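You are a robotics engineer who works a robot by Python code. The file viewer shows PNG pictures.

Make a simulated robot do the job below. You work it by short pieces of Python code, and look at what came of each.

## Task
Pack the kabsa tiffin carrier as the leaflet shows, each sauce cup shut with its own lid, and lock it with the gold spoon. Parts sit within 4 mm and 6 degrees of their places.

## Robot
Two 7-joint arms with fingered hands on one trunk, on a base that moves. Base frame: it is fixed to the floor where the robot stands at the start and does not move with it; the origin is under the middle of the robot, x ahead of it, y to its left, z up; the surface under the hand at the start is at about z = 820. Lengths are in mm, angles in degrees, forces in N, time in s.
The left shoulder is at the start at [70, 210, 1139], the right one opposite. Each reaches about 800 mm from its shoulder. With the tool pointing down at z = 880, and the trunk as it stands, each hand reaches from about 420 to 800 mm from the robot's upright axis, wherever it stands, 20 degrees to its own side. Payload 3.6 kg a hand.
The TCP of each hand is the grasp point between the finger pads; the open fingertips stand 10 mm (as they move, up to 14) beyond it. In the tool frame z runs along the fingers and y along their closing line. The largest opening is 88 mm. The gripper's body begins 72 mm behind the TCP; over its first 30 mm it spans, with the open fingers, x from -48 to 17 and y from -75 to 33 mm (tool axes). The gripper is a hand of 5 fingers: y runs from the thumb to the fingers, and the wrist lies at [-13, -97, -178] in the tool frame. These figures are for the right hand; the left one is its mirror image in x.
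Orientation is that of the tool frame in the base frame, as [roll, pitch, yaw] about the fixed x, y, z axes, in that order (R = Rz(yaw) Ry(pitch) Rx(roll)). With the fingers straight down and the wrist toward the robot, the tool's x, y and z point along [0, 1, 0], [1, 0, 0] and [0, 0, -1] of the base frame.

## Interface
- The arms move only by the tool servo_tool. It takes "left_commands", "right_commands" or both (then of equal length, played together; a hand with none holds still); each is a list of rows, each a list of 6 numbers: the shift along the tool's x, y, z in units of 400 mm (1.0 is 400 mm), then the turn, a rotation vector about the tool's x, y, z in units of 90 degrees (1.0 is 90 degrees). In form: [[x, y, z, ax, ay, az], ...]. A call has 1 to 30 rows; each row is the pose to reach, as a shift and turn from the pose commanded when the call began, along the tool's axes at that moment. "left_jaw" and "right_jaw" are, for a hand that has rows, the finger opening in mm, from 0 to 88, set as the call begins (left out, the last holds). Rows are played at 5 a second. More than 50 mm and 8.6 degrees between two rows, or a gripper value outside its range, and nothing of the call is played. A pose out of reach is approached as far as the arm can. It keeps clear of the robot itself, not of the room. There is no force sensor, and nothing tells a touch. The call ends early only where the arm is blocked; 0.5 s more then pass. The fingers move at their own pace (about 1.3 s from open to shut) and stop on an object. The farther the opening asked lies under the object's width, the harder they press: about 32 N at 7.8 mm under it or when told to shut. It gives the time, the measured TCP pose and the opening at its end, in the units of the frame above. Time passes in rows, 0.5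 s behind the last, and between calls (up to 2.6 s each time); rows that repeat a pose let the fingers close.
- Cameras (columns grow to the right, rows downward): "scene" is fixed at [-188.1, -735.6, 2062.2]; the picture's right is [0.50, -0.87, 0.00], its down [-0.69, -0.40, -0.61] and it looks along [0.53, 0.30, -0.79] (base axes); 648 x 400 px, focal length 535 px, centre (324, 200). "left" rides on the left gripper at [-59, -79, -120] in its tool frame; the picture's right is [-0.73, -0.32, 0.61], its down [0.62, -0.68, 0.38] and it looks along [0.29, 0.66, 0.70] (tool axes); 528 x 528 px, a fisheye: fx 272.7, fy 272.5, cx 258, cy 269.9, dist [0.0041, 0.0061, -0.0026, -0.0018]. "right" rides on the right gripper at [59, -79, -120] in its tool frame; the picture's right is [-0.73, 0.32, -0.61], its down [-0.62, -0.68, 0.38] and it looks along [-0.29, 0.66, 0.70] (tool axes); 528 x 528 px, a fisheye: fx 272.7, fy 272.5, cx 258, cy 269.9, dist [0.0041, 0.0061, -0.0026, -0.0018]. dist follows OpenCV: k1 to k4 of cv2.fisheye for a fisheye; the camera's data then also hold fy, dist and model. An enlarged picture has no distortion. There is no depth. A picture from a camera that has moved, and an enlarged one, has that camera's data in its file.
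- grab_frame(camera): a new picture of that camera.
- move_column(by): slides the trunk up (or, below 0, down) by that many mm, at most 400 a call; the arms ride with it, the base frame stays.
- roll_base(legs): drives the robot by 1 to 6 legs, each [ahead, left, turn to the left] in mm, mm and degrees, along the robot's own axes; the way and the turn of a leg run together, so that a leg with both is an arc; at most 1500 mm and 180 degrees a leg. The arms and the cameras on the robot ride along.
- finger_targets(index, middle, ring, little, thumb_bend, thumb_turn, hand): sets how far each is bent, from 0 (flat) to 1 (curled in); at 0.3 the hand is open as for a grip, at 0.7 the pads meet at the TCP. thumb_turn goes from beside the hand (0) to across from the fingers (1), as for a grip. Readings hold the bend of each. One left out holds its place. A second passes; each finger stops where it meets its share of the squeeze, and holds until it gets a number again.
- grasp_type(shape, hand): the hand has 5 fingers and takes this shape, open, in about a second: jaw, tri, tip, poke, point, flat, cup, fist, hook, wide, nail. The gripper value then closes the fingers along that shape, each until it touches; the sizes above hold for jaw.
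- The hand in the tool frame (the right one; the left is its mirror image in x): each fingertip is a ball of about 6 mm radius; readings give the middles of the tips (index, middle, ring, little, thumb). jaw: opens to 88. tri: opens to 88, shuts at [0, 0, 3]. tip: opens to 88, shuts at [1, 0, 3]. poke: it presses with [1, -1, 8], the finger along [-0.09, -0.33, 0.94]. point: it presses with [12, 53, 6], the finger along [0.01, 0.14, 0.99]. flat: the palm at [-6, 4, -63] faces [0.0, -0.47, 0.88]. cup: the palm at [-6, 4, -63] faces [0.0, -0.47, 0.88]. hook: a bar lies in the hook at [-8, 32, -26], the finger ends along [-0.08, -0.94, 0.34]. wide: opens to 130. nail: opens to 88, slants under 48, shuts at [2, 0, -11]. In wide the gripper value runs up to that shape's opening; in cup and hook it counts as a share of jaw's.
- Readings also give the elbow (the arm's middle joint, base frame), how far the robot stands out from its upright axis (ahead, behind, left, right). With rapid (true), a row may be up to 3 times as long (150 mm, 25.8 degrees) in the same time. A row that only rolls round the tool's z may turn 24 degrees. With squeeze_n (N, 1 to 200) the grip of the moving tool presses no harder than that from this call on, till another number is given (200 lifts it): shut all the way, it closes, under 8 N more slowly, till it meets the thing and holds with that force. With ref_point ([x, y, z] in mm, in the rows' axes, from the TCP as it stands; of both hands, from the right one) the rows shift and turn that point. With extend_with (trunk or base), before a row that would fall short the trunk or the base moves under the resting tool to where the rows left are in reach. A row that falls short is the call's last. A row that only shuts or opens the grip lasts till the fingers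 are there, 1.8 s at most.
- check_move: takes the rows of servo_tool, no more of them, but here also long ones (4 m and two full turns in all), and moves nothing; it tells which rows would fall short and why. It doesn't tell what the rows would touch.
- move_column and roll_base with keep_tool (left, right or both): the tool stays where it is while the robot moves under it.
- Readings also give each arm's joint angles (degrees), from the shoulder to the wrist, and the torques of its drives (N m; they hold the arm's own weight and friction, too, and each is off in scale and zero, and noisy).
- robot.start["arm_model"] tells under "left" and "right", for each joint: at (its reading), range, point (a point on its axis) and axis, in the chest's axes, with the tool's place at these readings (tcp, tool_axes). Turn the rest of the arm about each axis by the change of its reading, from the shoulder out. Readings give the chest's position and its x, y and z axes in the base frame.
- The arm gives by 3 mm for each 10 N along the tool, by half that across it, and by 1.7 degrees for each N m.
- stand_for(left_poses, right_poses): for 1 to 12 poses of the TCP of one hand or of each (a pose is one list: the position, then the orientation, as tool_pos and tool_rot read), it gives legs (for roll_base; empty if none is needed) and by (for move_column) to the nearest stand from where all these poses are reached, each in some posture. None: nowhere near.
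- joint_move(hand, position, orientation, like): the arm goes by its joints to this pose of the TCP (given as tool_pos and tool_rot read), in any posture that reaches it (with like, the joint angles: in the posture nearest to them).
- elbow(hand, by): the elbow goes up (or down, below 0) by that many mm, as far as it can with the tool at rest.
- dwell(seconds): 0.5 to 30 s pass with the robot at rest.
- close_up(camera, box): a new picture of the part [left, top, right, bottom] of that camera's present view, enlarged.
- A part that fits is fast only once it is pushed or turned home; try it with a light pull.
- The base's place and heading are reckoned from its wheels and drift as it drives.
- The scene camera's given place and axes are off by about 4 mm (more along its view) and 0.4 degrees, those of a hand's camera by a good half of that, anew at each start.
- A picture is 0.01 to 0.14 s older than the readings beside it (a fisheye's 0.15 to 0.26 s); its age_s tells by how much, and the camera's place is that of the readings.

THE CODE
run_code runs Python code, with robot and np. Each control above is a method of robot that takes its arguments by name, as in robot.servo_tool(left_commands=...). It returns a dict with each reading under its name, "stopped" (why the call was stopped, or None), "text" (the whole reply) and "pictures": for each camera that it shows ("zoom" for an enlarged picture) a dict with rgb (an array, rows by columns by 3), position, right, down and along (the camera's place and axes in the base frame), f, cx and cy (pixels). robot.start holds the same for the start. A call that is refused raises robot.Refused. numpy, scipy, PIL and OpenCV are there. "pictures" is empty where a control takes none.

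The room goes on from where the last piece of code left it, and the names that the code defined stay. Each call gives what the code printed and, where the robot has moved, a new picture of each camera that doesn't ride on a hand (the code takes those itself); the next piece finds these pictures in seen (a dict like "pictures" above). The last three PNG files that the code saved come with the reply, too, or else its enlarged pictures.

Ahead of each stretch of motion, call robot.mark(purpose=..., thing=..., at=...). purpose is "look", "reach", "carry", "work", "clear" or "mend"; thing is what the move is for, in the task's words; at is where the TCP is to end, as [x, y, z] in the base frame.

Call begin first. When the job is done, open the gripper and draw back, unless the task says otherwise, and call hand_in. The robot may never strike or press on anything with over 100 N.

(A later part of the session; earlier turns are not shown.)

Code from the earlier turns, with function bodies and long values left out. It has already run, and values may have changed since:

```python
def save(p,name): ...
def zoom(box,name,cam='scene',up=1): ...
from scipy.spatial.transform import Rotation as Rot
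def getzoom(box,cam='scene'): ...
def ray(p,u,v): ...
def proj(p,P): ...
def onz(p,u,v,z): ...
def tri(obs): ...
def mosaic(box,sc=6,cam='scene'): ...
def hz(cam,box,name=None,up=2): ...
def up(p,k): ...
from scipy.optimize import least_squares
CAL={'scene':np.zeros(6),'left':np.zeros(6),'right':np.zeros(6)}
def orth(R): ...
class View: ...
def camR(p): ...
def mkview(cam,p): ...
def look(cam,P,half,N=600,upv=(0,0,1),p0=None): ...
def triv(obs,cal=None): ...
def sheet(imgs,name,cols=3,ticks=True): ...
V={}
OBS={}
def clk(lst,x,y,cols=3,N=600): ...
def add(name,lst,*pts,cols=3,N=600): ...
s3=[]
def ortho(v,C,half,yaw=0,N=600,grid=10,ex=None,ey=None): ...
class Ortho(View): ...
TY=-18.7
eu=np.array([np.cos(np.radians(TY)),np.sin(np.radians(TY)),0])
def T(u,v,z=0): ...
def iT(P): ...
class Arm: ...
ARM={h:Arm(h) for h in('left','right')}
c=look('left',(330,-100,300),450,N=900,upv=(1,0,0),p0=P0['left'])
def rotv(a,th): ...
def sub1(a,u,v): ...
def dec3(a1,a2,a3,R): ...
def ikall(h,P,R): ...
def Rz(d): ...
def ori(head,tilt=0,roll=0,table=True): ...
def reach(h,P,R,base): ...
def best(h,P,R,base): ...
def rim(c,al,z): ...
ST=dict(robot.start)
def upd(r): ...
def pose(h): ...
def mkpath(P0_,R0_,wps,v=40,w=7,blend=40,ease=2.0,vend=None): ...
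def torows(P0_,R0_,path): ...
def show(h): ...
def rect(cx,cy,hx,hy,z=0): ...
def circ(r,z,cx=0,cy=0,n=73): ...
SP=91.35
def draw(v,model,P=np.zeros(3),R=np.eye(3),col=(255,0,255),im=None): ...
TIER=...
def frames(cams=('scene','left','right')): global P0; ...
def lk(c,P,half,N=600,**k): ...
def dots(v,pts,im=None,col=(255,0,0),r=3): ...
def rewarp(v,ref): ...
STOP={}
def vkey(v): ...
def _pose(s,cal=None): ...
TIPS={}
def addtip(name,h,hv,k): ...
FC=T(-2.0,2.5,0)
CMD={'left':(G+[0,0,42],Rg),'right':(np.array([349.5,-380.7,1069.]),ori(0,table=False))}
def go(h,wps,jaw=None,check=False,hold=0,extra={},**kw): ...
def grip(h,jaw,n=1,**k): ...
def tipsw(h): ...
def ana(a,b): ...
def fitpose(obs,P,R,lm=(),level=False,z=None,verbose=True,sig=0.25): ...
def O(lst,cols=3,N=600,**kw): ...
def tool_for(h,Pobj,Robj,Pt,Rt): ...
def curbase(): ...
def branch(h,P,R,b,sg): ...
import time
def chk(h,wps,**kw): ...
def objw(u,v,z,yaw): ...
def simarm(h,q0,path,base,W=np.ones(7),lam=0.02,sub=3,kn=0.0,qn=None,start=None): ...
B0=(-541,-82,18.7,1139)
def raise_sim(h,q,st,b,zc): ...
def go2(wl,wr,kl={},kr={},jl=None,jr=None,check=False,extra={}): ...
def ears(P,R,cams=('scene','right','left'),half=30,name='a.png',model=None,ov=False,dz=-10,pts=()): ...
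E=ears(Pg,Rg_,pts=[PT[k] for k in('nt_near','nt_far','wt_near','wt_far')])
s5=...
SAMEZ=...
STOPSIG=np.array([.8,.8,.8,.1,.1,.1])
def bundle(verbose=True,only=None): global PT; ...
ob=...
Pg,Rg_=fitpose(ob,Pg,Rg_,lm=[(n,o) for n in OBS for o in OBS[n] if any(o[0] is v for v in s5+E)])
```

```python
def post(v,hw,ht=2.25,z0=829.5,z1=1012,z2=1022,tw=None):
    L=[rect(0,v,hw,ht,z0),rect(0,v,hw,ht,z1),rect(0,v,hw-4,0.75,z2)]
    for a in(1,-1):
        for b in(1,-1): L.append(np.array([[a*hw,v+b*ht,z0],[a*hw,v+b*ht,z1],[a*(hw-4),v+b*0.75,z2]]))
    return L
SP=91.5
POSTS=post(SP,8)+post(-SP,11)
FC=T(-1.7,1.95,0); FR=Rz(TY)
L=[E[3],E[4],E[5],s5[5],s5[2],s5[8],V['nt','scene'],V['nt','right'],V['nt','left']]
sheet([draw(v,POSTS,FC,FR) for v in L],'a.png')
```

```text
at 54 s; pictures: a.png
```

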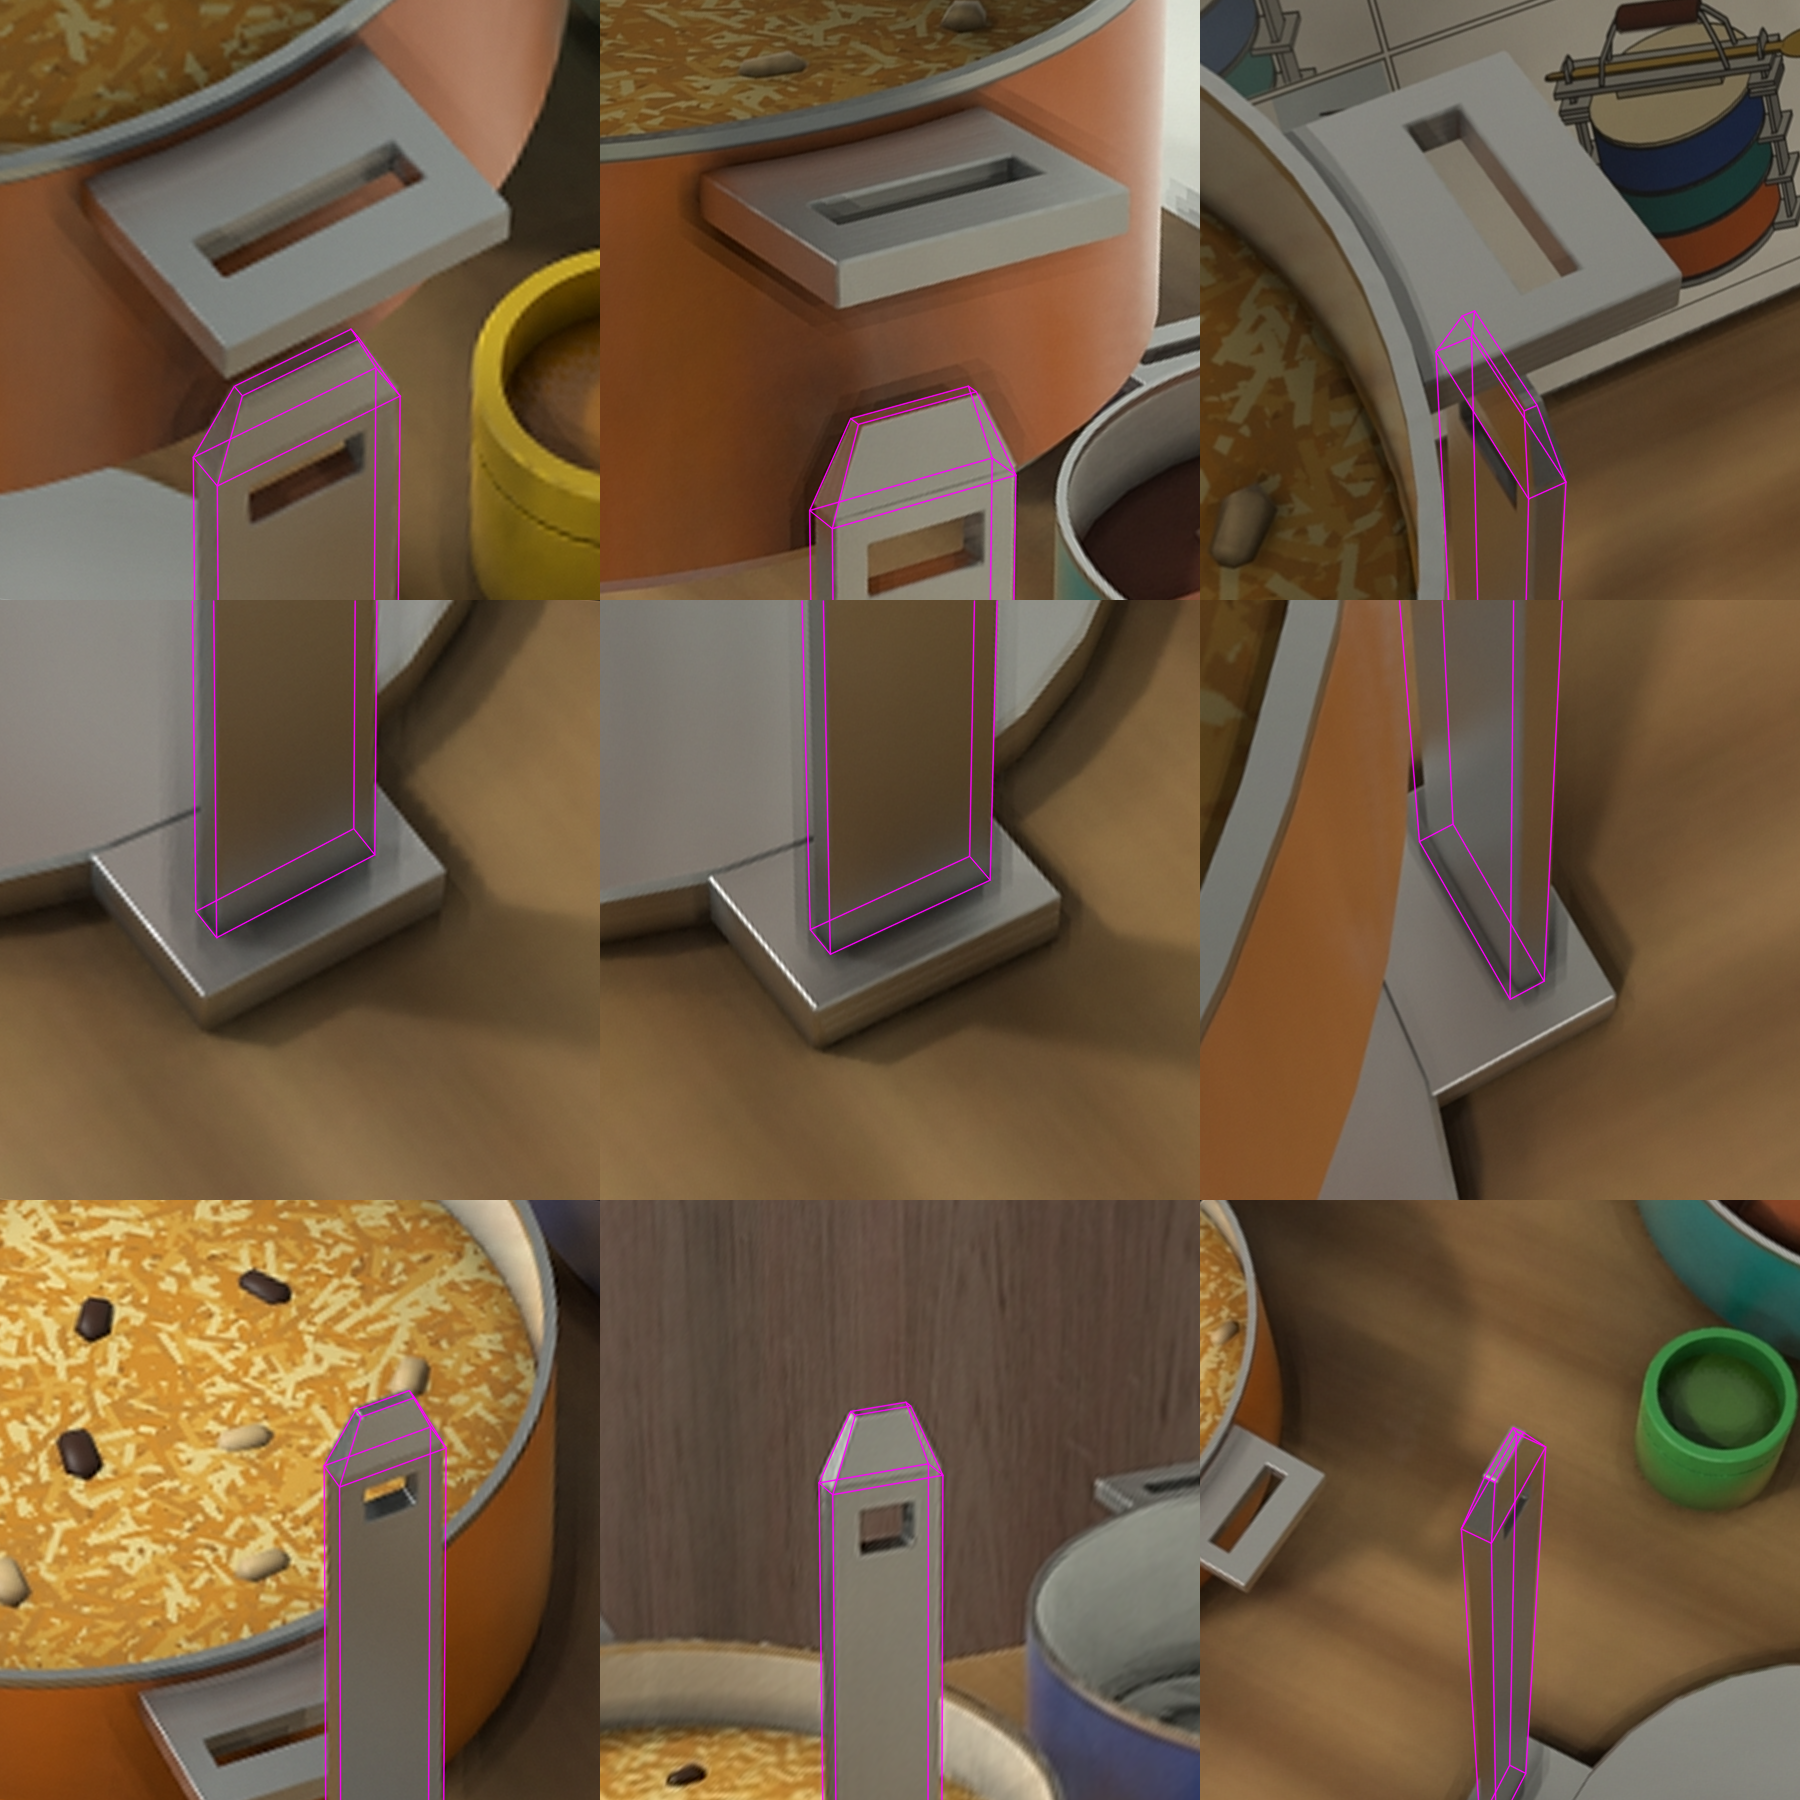

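```python
FC=T(-1.7,1.8,0)
POSTS=post(91.7,7.7,1.9)+post(-91.7,10.7,1.9); SP=91.7
Pt1,Rt1=tool_for('left',Pg,Rg_,FC+[0,0,1034],FR); Pt2,_=tool_for('left',Pg,Rg_,FC+[0,0,1000],FR); Pt3,_=tool_for('left',Pg,Rg_,FC+[0,0,875],FR)
go('left',[(Pt1,Rt1),(Pt2,Rt1)],v=6,ease=1.5,blend=3); print(ST['left_fingertips'])
frames(); E=ears(FC+[0,0,1000],FR,ov=True,dz=5)
```

```text
left T [ -6.7  -6.8 983.8] rot [179.8, 4.7, 61.9] gap 126.2 q [90.9, 7.3, -116.9, 87.4, 52.2, -42.1, 78.2] t 56.0 stopped None
  meas-cmd [-0.   0.6 -2.6] [0.03, 0.02, -0.02]
[[-4.9, 70.1, -11.7], [10.2, 71.7, -11.2], [23.4, 71.7, -14.1], [38.5, 65.1, -30.8], [9.5, -62.6, -8.7]]
at 56 s; pictures: scene, a.png
```

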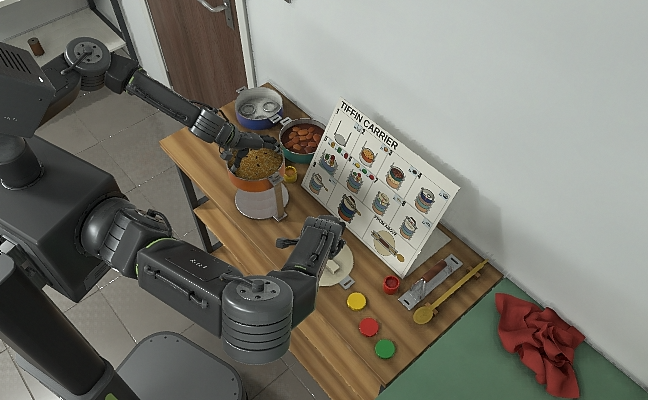

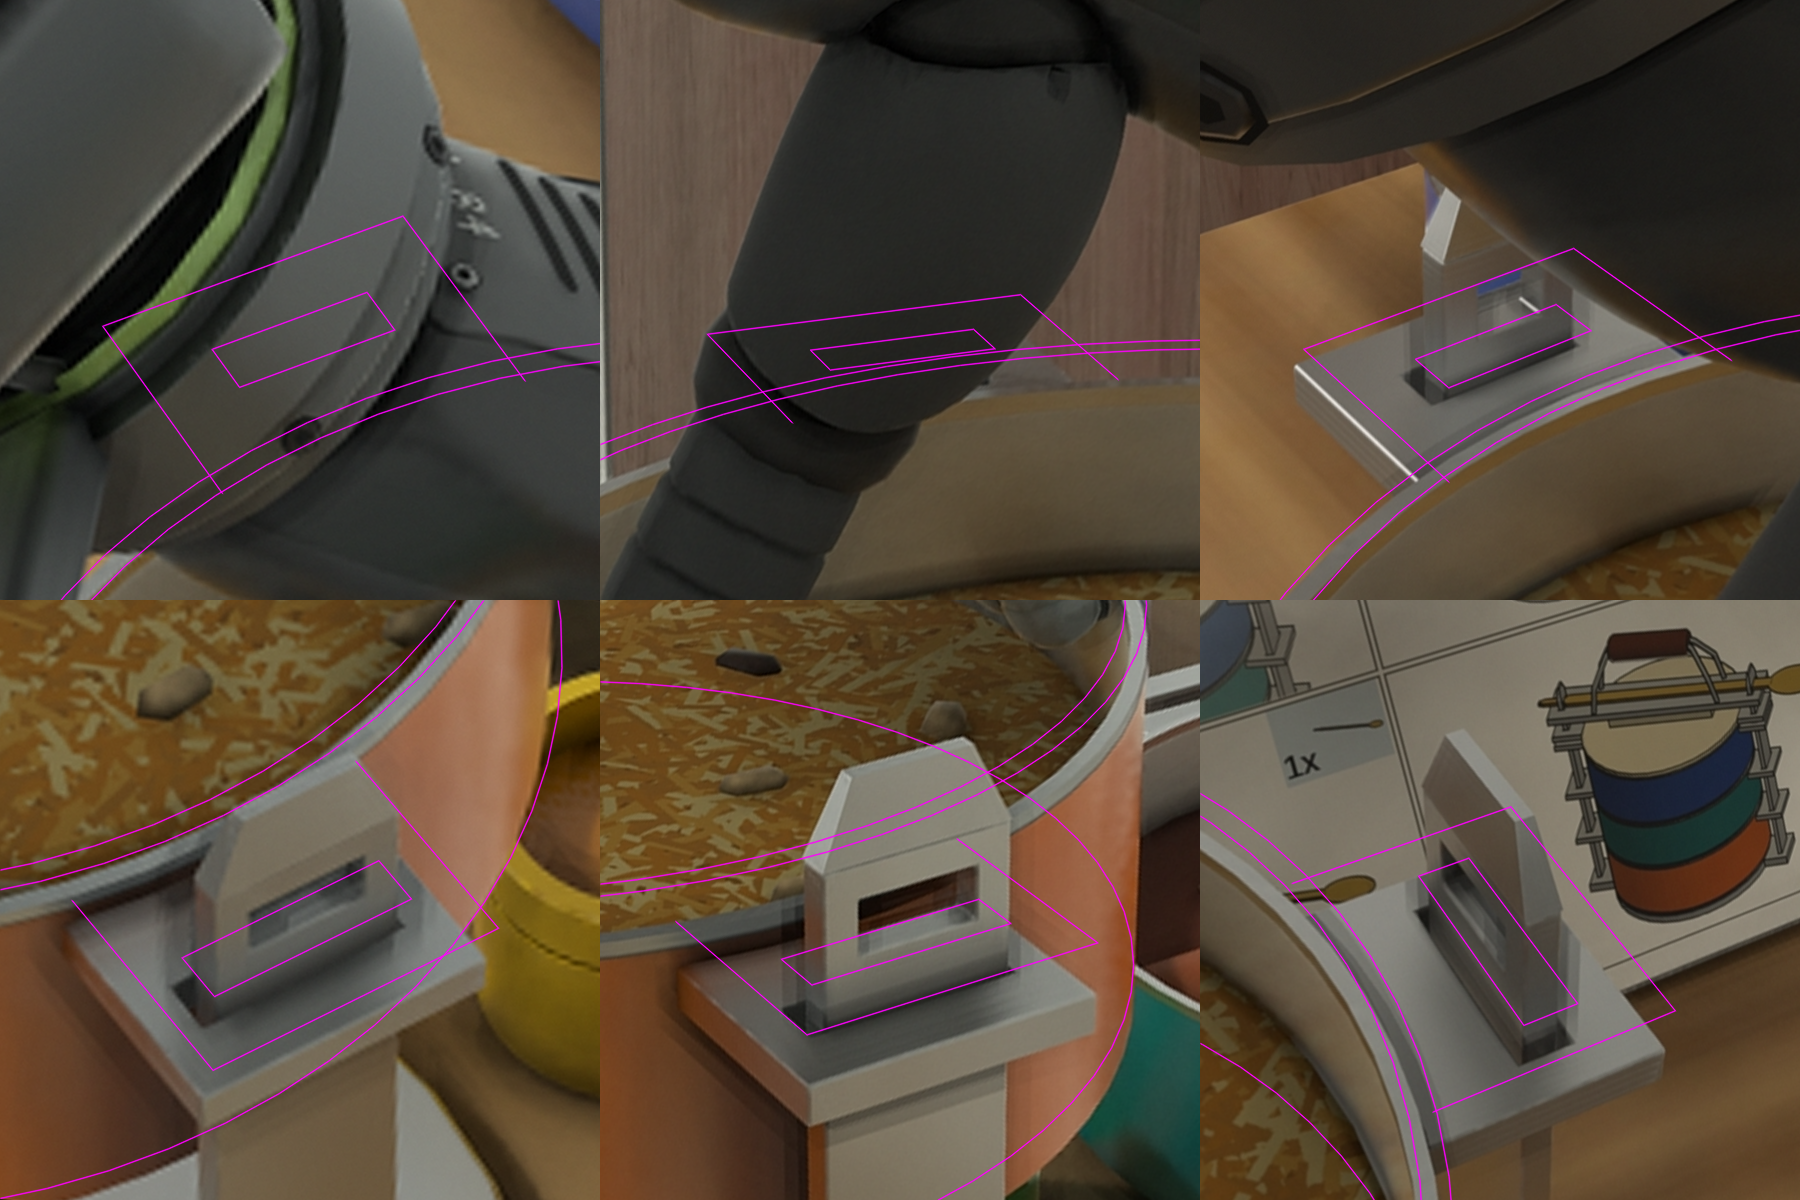

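```python
go('left',[(Pt3+0.7*eu+[0,0,12],Rt1),(Pt3+0.7*eu+[0,0,1],Rt1)],v=12,ease=4,blend=3,hold=1); print(ST['left_fingertips'],ST['left_joint torques'])
frames()
vs=[lk('scene',FC+[0,0,860],115,900),lk('right',FC+[0,0,860],115,900)]
TIER=[rect(0,SP,9,3),rect(0,-SP,12,3),np.array([[17,76,0],[17,102.5,0],[-17,102.5,0],[-17,76,0.]]),np.array([[17,-76,0],[17,-102.5,0],[-17,-102.5,0],[-17,-76,0.]]),circ(78,4),circ(75.5,4)]
sheet([draw(v,POSTS,FC,FR,(0,255,255),draw(v,TIER,FC+[0,0,875],FR)) for v in vs],'a.png',2)
```

```text
left T [ -5.7  -8.1 865.3] rot [179.7, 4.6, 62.1] gap 128.1 q [73.3, 3.1, -116.9, 70.9, 39.6, -35.9, 77.5] t 59.3 stopped None
  meas-cmd [ 0.3 -0.6  2.9] [0.11, -0.09, 0.18]
[[-4.9, 70.2, -12.4], [10.2, 71.7, -11.2], [23.4, 71.7, -14.1], [38.5, 65.1, -30.8], [7.6, -63.2, -8.5]] [13.71, -0.99, 3.86, -0.5, 0.0, -0.1, -0.17]
at 59 s; pictures: scene, a.png
```

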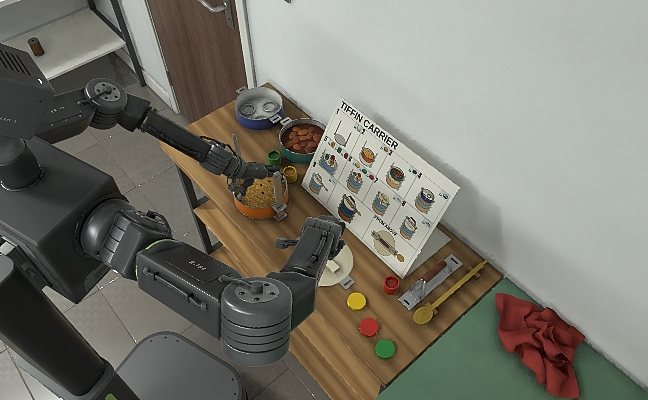

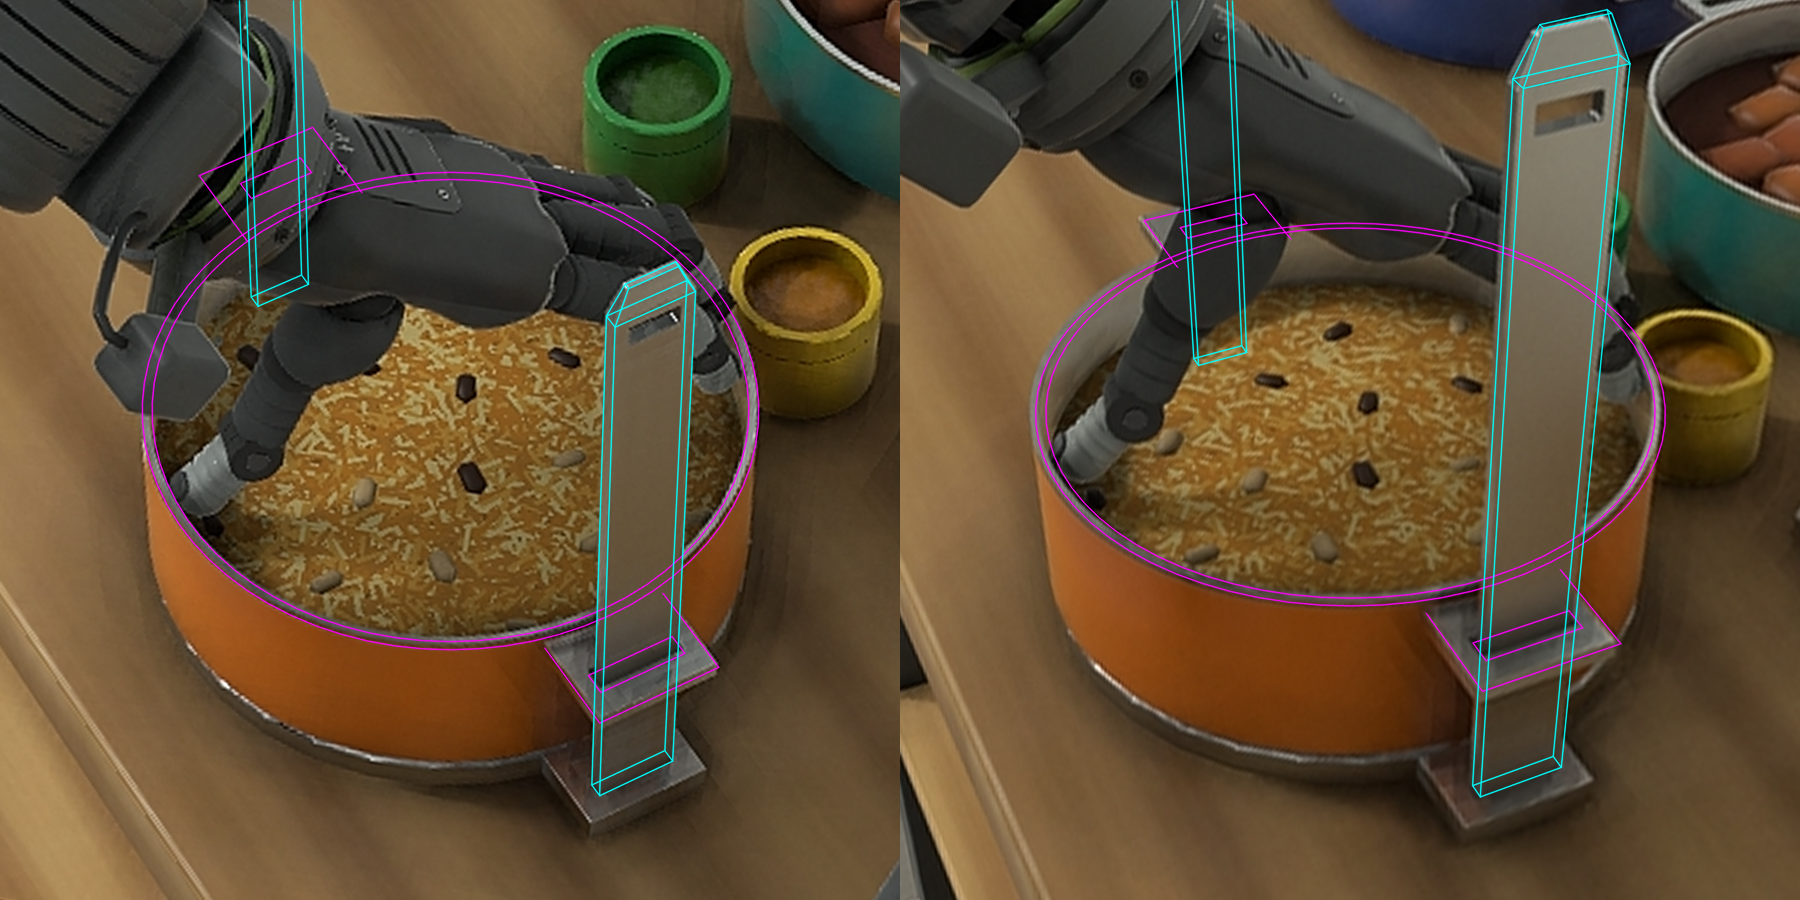

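```python
Pn,Rn=CMD['left']
Pup=T(-10,0,1060)
robot.mark(purpose='clear',thing='rice tier',at=[float(x) for x in Pup])
go('left',[(Pn+[0,0,3.5],Rn)],jaw=112,v=3,ease=0.5); print(ST['left_fingertips'])
go('left',[(Pn+[0,0,60],Rn),(Pup,ori(-5))],v=35,blend=20); print(ST['left_fingertips'])
frames()
TC=T(228.1,183.85-102.5,862.9)
vs=[lk('scene',FC+[0,0,860],115,900),lk('right',FC+[0,0,860],115,900),lk('left',TC,115,900),lk('scene',TC,115,900)]
sheet([draw(v,POSTS,FC,FR,(0,255,255),draw(v,TIER,FC+[0,0,876],FR)) for v in vs[:2]]+[draw(v,TIER,TC,Rz(TY+180.2)) for v in vs[2:]],'a.png',2)
```

```text
left T [ -7.3  -6.3 866.4] rot [179.7, 4.6, 62.1] gap 115.2 q [73.5, 3.4, -116.8, 71.4, 39.6, -36.1, 77.4] t 60.3 stopped None
  meas-cmd [-1.3  1.2  0.5] [0.11, -0.09, 0.18]
[[-4.9, 60.9, -5.0], [10.6, 62.1, -4.7], [22.3, 62.7, -8.1], [35.9, 57.3, -23.0], [0.0, -62.3, -5.3]]
left T [  -9.6   -0.1 1060.5] rot [-179.9, 0.1, 66.1] gap 113.0 q [97.4, 9.1, -109.4, 93.1, 58.7, -55.9, 75.3] t 62.8 stopped None
  meas-cmd [ 0.4 -0.1  0.5] [-0.09, 0.11, -0.2]
[[-4.9, 60.9, -5.0], [10.6, 62.1, -4.7], [22.9, 62.0, -7.0], [35.9, 57.3, -23.0], [0.7, -62.5, -5.9]]
at 63 s; pictures: scene, a.png
```

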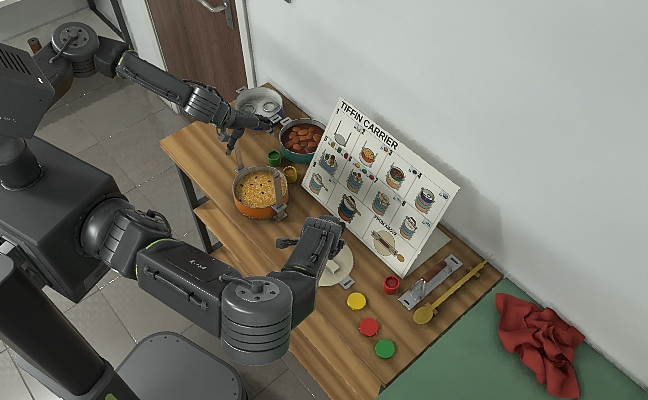

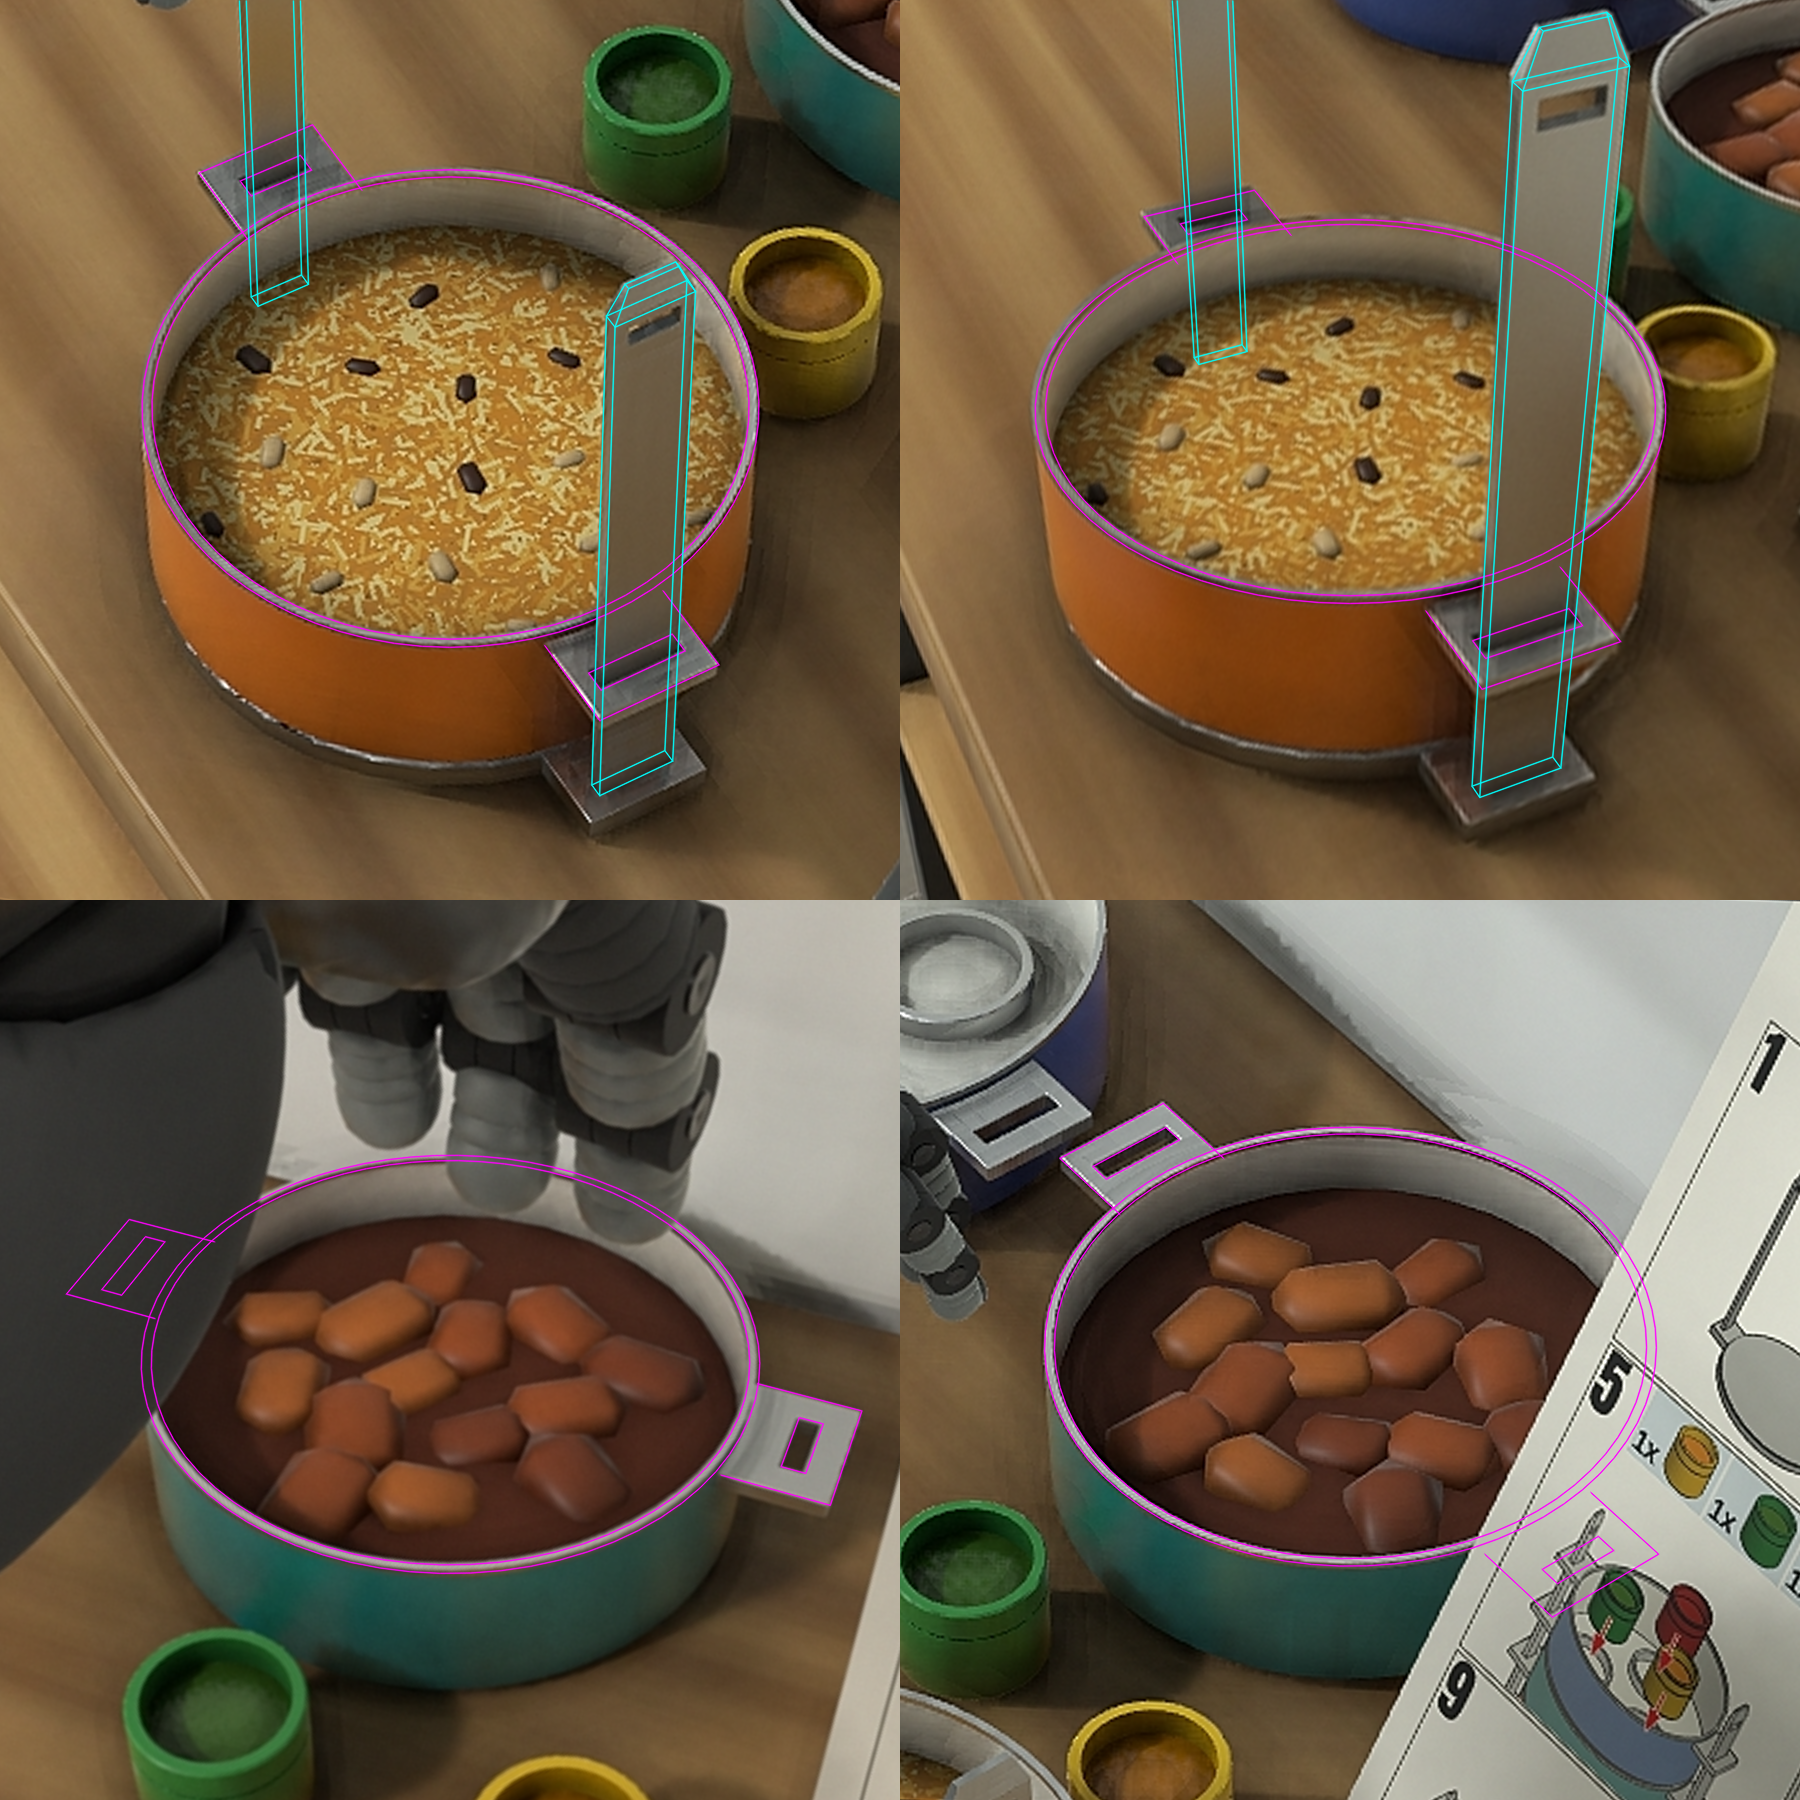

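```python
def segd(a,b,pts):
    ab=b-a; t=np.clip((pts-a)@ab/(ab@ab+1e-9),0,1); return np.linalg.norm(pts-a-t[:,None]*ab,axis=1).min()
def obstacles():
    po=[T(-1.7+du,1.8+s*91.7,z) for s,hw in((1,7.7),(-1,10.7)) for du in(-hw,0,hw) for z in np.arange(830,1023,8)]
    lf=[T(111+(z-823)*0.581,v,z) for v in np.arange(-37,-460,-15) for z in np.linspace(823,1087,22)]
    wl=[T(335,v,z) for v in np.arange(-700,500,40) for z in np.arange(823,1500,40)]
    return dict(post=np.array(po),leaf=np.array(lf),wall=np.array(wl))
OB=obstacles()
def clear(h,P,R,E):
    "clearance of forearm, wrist, camera and palm to posts, leaflet, wall"
    s=1 if h=='left' else -1; w=lambda x,y,z:P+R@np.array([s*x,y,z])
    parts=dict(fore=(E,w(13,-97,-178),50),wrist=(w(13,-97,-178),w(13,-73,-146),50),flange=(w(13,-73,-146),w(13,-55,-122),42),cam=(w(-62,-86,-127),w(-62,-86,-128),18),palm=(w(14,-35,-100),w(14,10,-72),32))
    out={(k,n):segd(a,b,o)-r for k,(a,b,r) in parts.items() for n,o in OB.items()}
    k=min(out,key=out.get); return round(out[k]),k
def tierpose(C,head,zt): 
    R=ori(head); P=C-8*R[:,0]; P[2]=zt; return P,R
res=[]
for hp in(18,):
  poses=[tierpose(TC,hp,849),tierpose(FC,hp-180,1066),tierpose(FC,hp-180,907)]
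  for hd in(-10,-20,-30,-40,-50):
    a=np.radians(abs(hd)); umax=-110-(157*np.cos(a)+120*np.sin(a)+110)-25
    for u0 in(umax,umax-30):
      for v0 in(-250,-150,-75,0,75,150):
        for zc in(1250,1325,1400):
          b=(u0,v0,hd,zc); ms=[best('left',p,r,b)[0] for p,r in poses]; res.append((min(ms),np.round(b),np.round(ms)))
res.sort(key=lambda x:-x[0])
for x in res[:12]: print(x[1],x[2])
```

```text
[-468.  -75.  -50. 1400.] [50. 31. 31.]
[-438. -150.  -50. 1400.] [53. 29. 34.]
[-468. -150.  -50. 1400.] [53. 29. 29.]
[-438. -250.  -50. 1400.] [47. 29. 33.]
[-468.    0.  -50. 1400.] [44. 28. 32.]
[-438.    0.  -50. 1400.] [39. 27. 34.]
[-442. -150.  -40. 1400.] [52. 30. 27.]
[-468. -250.  -50. 1400.] [33. 27. 27.]
[-438.  -75.  -50. 1400.] [45. 27. 34.]
[-438.   75.  -50. 1325.] [27. 26. 29.]
[-468.   75.  -50. 1325.] [31. 26. 26.]
[-438.  150.  -50. 1400.] [32. 26. 34.]
at 63 s; pictures: none, as the robot has not moved
```

```python
def simbase(h,q,st,b0,b1,n=25):
    for i in range(n):
        ba=tuple(np.array(b0)+(np.array(b1)-b0)*(i+1)/n)
        if i==0:
            p0=ARM[h].fk(q)[0]; off=p0-Rz(TY+b0[2]).T@(st[0]-T(b0[0],b0[1],b0[3]))
        o=simarm(h,q,[(st[0]+Rz(TY+ba[2])@off,st[1])],ba); q=o[-1][0]
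    return q,o[-1][1]
def report(h,o,path,tag=''):
    Q=np.array([x[0] for x in o]); r=ARM[h].rng; m=np.minimum(Q-r[:,0],r[:,1]-Q); j=np.unravel_index(m.argmin(),m.shape)
    c=min((clear(h,p,R_,x[2]) for (p,R_),x in zip(path,o)),key=lambda a:a[0])
    return '%s e%.0f m%.0f(j%d) dq%.0f c%s'%(tag,max(x[1] for x in o),m.min(),j[1]+1,np.abs(np.diff(Q,axis=0)).max() if len(Q)>1 else 0,c)
def simseq(h,q,st,b,segs,verbose=True):
    out=[]
    for tag,w in segs:
        path=mkpath(*st,w,v=25,w=6); o=simarm(h,q,path,b,start=st); out.append(report(h,o,path,tag)); q=o[-1][0]; st=path[-1]
    if verbose: print('   '+'\n   '.join(out),np.round(q))
    return q,st
BC=T(207.9,188.3+102.5,866.9)
b0=B0[:3]+(1299,); H1=(T(110,95,1075),ori(10))
q1,st1=simseq('left',np.array(ST['left_joint angles']),CMD['left'],b0,[('toH1',[H1])])
hp=16
for b in[(-440,-100,-30,1390),(-445,-100,-40,1390),(-445,-170,-35,1390),(-445,-30,-35,1390)]:
    q2,e=simbase('left',q1,st1,b0,b); qr,er=simbase('right',np.array(ST['right_joint angles']),CMD['right'],b0,b); print(b,np.round(q2),round(e),'right',np.round(qr),round(er))
    pk=tierpose(TC,hp,849); pl=tierpose(FC,hp-180,907); bp=tierpose(BC,-35,853); bl=tierpose(FC,-35,955)
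    simseq('left',q2,st1,b,[('pick',[(pk[0]+[0,0,120],pk[1]),pk]),
      ('turn',[(pk[0]+[0,0,45],pk[1]),(T(150,125,1000),ori(-20)),(T(90,90,1066),ori(-100)),tierpose(FC,hp-180,1066)]),('down',[pl]),
      ('toblue',[(pl[0]+[0,0,150],pl[1]),(T(110,170,1060),ori(-90)),(bp[0]+[0,0,100],bp[1]),bp]),('blue',[(bp[0]+[0,0,60],bp[1]),(T(110,190,1070),bp[1]),tierpose(FC,-35,1070),bl])])
```

```text
toH1 e0 m25(j6) dq6 c(97, ('palm', 'post')) [  93.    2. -107.   55.   72.  -53.   56.]
(-440, -100, -30, 1390) [  98.   97. -126.  127.   31.  -63.   90.] 0 right [ 44.  36. -61. 110.  62. -63. -10.] 0
   pick e0 m16(j3) dq6 c(23, ('cam', 'leaf'))
   turn e0 m5(j3) dq25 c(26, ('cam', 'leaf'))
   down e0 m10(j3) dq4 c(39, ('cam', 'post'))
   toblue e114 m0(j3) dq152 c(41, ('cam', 'post'))
   blue e29 m0(j5) dq87 c(44, ('flange', 'post')) [-66. 114.  -0. 132. 161.  44. -57.]
(-445, -100, -40, 1390) [  97.  116. -124.  129.   30.  -62.   83.] 0 right [ 49.  22. -65.  99.  63. -65. -17.] 0
   pick e0 m4(j3) dq6 c(23, ('cam', 'leaf'))
   turn e0 m3(j3) dq22 c(26, ('cam', 'leaf'))
   down e114 m1(j1) dq42 c(39, ('cam', 'post'))
   toblue e2 m0(j1) dq15 c(41, ('cam', 'post'))
   blue e312 m0(j6) dq131 c(44, ('flange', 'post')) [ 18.  60. -48.   4. -24.  81.  91.]
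(-445, -170, -35, 1390) [  97.  118. -122.  123.   35.  -54.   72.] 0 right [ 46.  22. -67. 107.  53. -66.  -3.] 0
   pick e0 m2(j3) dq7 c(23, ('cam', 'leaf'))
   turn e0 m3(j3) dq50 c(26, ('cam', 'leaf'))
   down e65 m1(j3) dq166 c(39, ('cam', 'post'))
   toblue e69 m0(j6) dq22 c(41, ('cam', 'post'))
   blue e409 m0(j3) dq138 c(44, ('flange', 'post')) [ 14.  50. -77.   9.  15.  65.  73.]
(-445, -30, -35, 1390) [  98.   92. -127.  129.   31.  -70.  101.] 0 right [ 48.  34. -60.  97.  72. -63. -26.] 0
   pick e0 m11(j6) dq6 c(23, ('cam', 'leaf'))
   turn e0 m9(j3) dq20 c(26, ('cam', 'leaf'))
   down e0 m14(j6) dq4 c(39, ('cam', 'post'))
   toblue e26 m1(j3) dq136 c(41, ('cam', 'post'))
   blue e0 m0(j1) dq29 c(44, ('flange', 'post')) [-25.  54. -17. 127.   8. -54.  50.]
at 63 s; pictures: none, as the robot has not moved
```

```python
pk=tierpose(TC,hp,849); pl=tierpose(FC,hp-180,907)
wturn=[(pk[0]+[0,0,45],pk[1]),(T(150,125,1000),ori(-20)),(T(90,90,1066),ori(-100)),tierpose(FC,hp-180,1066),pl]
path=mkpath(*pk,wturn,v=45,w=10,blend=[20,40,40,5]); res=[]; t0=time.time()
for hd in(-20,-30,-40):
  a=np.radians(abs(hd)); umax=round(-110-(157*np.cos(a)+120*np.sin(a)+110)-28)
  for v0 in(-100,-30,40):
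    for zc in(1300,1390):
      b=(umax,v0,hd,zc); Q,m,E=reach('left',*pk,b); k=np.where((Q[:,5]<0)&(m>8)&(E[:,2]>-220))[0]
      for i in k[::4]:
        o=simarm('left',Q[i],path,b,sub=2); Qs=np.array([x[0] for x in o]); r=ARM['left'].rng; mm=np.minimum(Qs-r[:,0],r[:,1]-Qs)
        if max(x[1] for x in o)<2: res.append((mm.min(),b,np.round(Q[i]),round(E[i,2]),np.abs(np.diff(Qs,axis=0)).max(),np.round(Qs[-1]),np.unravel_index(mm.argmin(),mm.shape),report('left',o[::2],path[::2])))
res.sort(key=lambda x:-x[0]); print(time.time()-t0)
for x in res[:14]: print(round(x[0]),x[1],x[2],'Ez',x[3],'dq',round(x[4]),x[5],[int(a) for a in x[6]],x[7].split(' c')[1])
```

```text
12.266141653060913
13 (-444, 40, -30, 1390) [  56.   34. -105.   51.   34.  -44.  107.] Ez -159 dq 28 [  69.   38. -118.   75.  128.  -57. -119.] [9, 2] (28, ('cam', 'leaf'))
12 (-445, 40, -40, 1390) [  52.   48. -104.   62.   30.  -45.  116.] Ez -143 dq 30 [  57.   55. -102.   84.  117.  -57. -114.] [19, 5] (28, ('cam', 'leaf'))
11 (-445, 40, -40, 1390) [  63.   45. -126.   62.   36.  -41.  127.] Ez -121 dq 28 [  71.   52. -123.   84.  130.  -50. -120.] [6, 2] (28, ('cam', 'leaf'))
11 (-444, -30, -30, 1390) [  53.   43. -104.   57.   30.  -41.  108.] Ez -150 dq 30 [  66.   50. -115.   82.  122.  -58. -122.] [19, 5] (28, ('cam', 'leaf'))
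11 (-444, -100, -30, 1390) [  60.   49. -122.   58.   30.  -31.  119.] Ez -124 dq 39 [  75.   55. -131.   84.  131.  -54. -133.] [19, 5] (28, ('cam', 'leaf'))
10 (-445, -30, -40, 1390) [  61.   54. -125.   66.   29.  -37.  129.] Ez -113 dq 40 [  55.   65. -103.   89.  118.  -56. -121.] [19, 5] (28, ('cam', 'leaf'))
9 (-445, -100, -40, 1390) [ 37.  64. -90.  65.  22. -34. 114.] Ez -130 dq 11 [ 34.  73. -81.  90. -67.  61.  53.] [19, 5] (28, ('cam', 'leaf'))
8 (-437, -100, -20, 1390) [  54.   37. -103.   50.   32.  -35.   98.] Ez -158 dq 35 [  70.   45. -120.   78.  123.  -62. -129.] [19, 5] (28, ('cam', 'leaf'))
8 (-444, 40, -30, 1390) [ 48.  34. -86.  51.  25. -48.  99.] Ez -180 dq 24 [  59.   41. -100.   75.  114.  -64. -114.] [19, 5] (28, ('cam', 'leaf'))
7 (-444, 40, -30, 1300) [  72.   44. -116.   74.   39.  -54.  111.] Ez -85 dq 19 [  80.   47. -117.   91.  125.  -61. -108.] [19, 5] (28, ('cam', 'leaf'))
7 (-445, -100, -40, 1390) [ 19.  61. -61.  65.  20. -38. 100.] Ez -155 dq 26 [  60.   72. -115.   90.  -57.   54.   49.] [19, 5] (28, ('cam', 'leaf'))
7 (-445, -100, -40, 1300) [ 16.  75. -54.  86.  27. -47.  98.] Ez -91 dq 11 [ -4.  80. -29. 105. -73.  74.  64.] [24, 5] (28, ('cam', 'leaf'))
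7 (-437, 40, -20, 1390) [ 51.  17. -88.  35.  27. -44.  90.] Ez -188 dq 22 [  62.   26. -103.   66.  115.  -68. -116.] [19, 5] (28, ('cam', 'leaf'))
6 (-445, -100, -40, 1390) [ 10.  58. -42.  65.  18. -40.  90.] Ez -175 dq 52 [  71.   70. -129.   90.  -51.   50.   45.] [19, 5] (28, ('cam', 'leaf'))
at 63 s; pictures: none, as the robot has not moved
```

```python
frames()
va=lk('scene',(120,-30,260),330,900); vb=lk('scene',T(-110,100,400),480,900); vc=lk('right',T(-150,-100,350),500,900)
sheet([va,vb,vc,c if isinstance(c,View) else vc],'a.png',2)
print(type(a),type(b),type(c))
```

```text
<class 'numpy.float64'> <class 'tuple'> <class 'View'>
at 63 s; pictures: a.png
```

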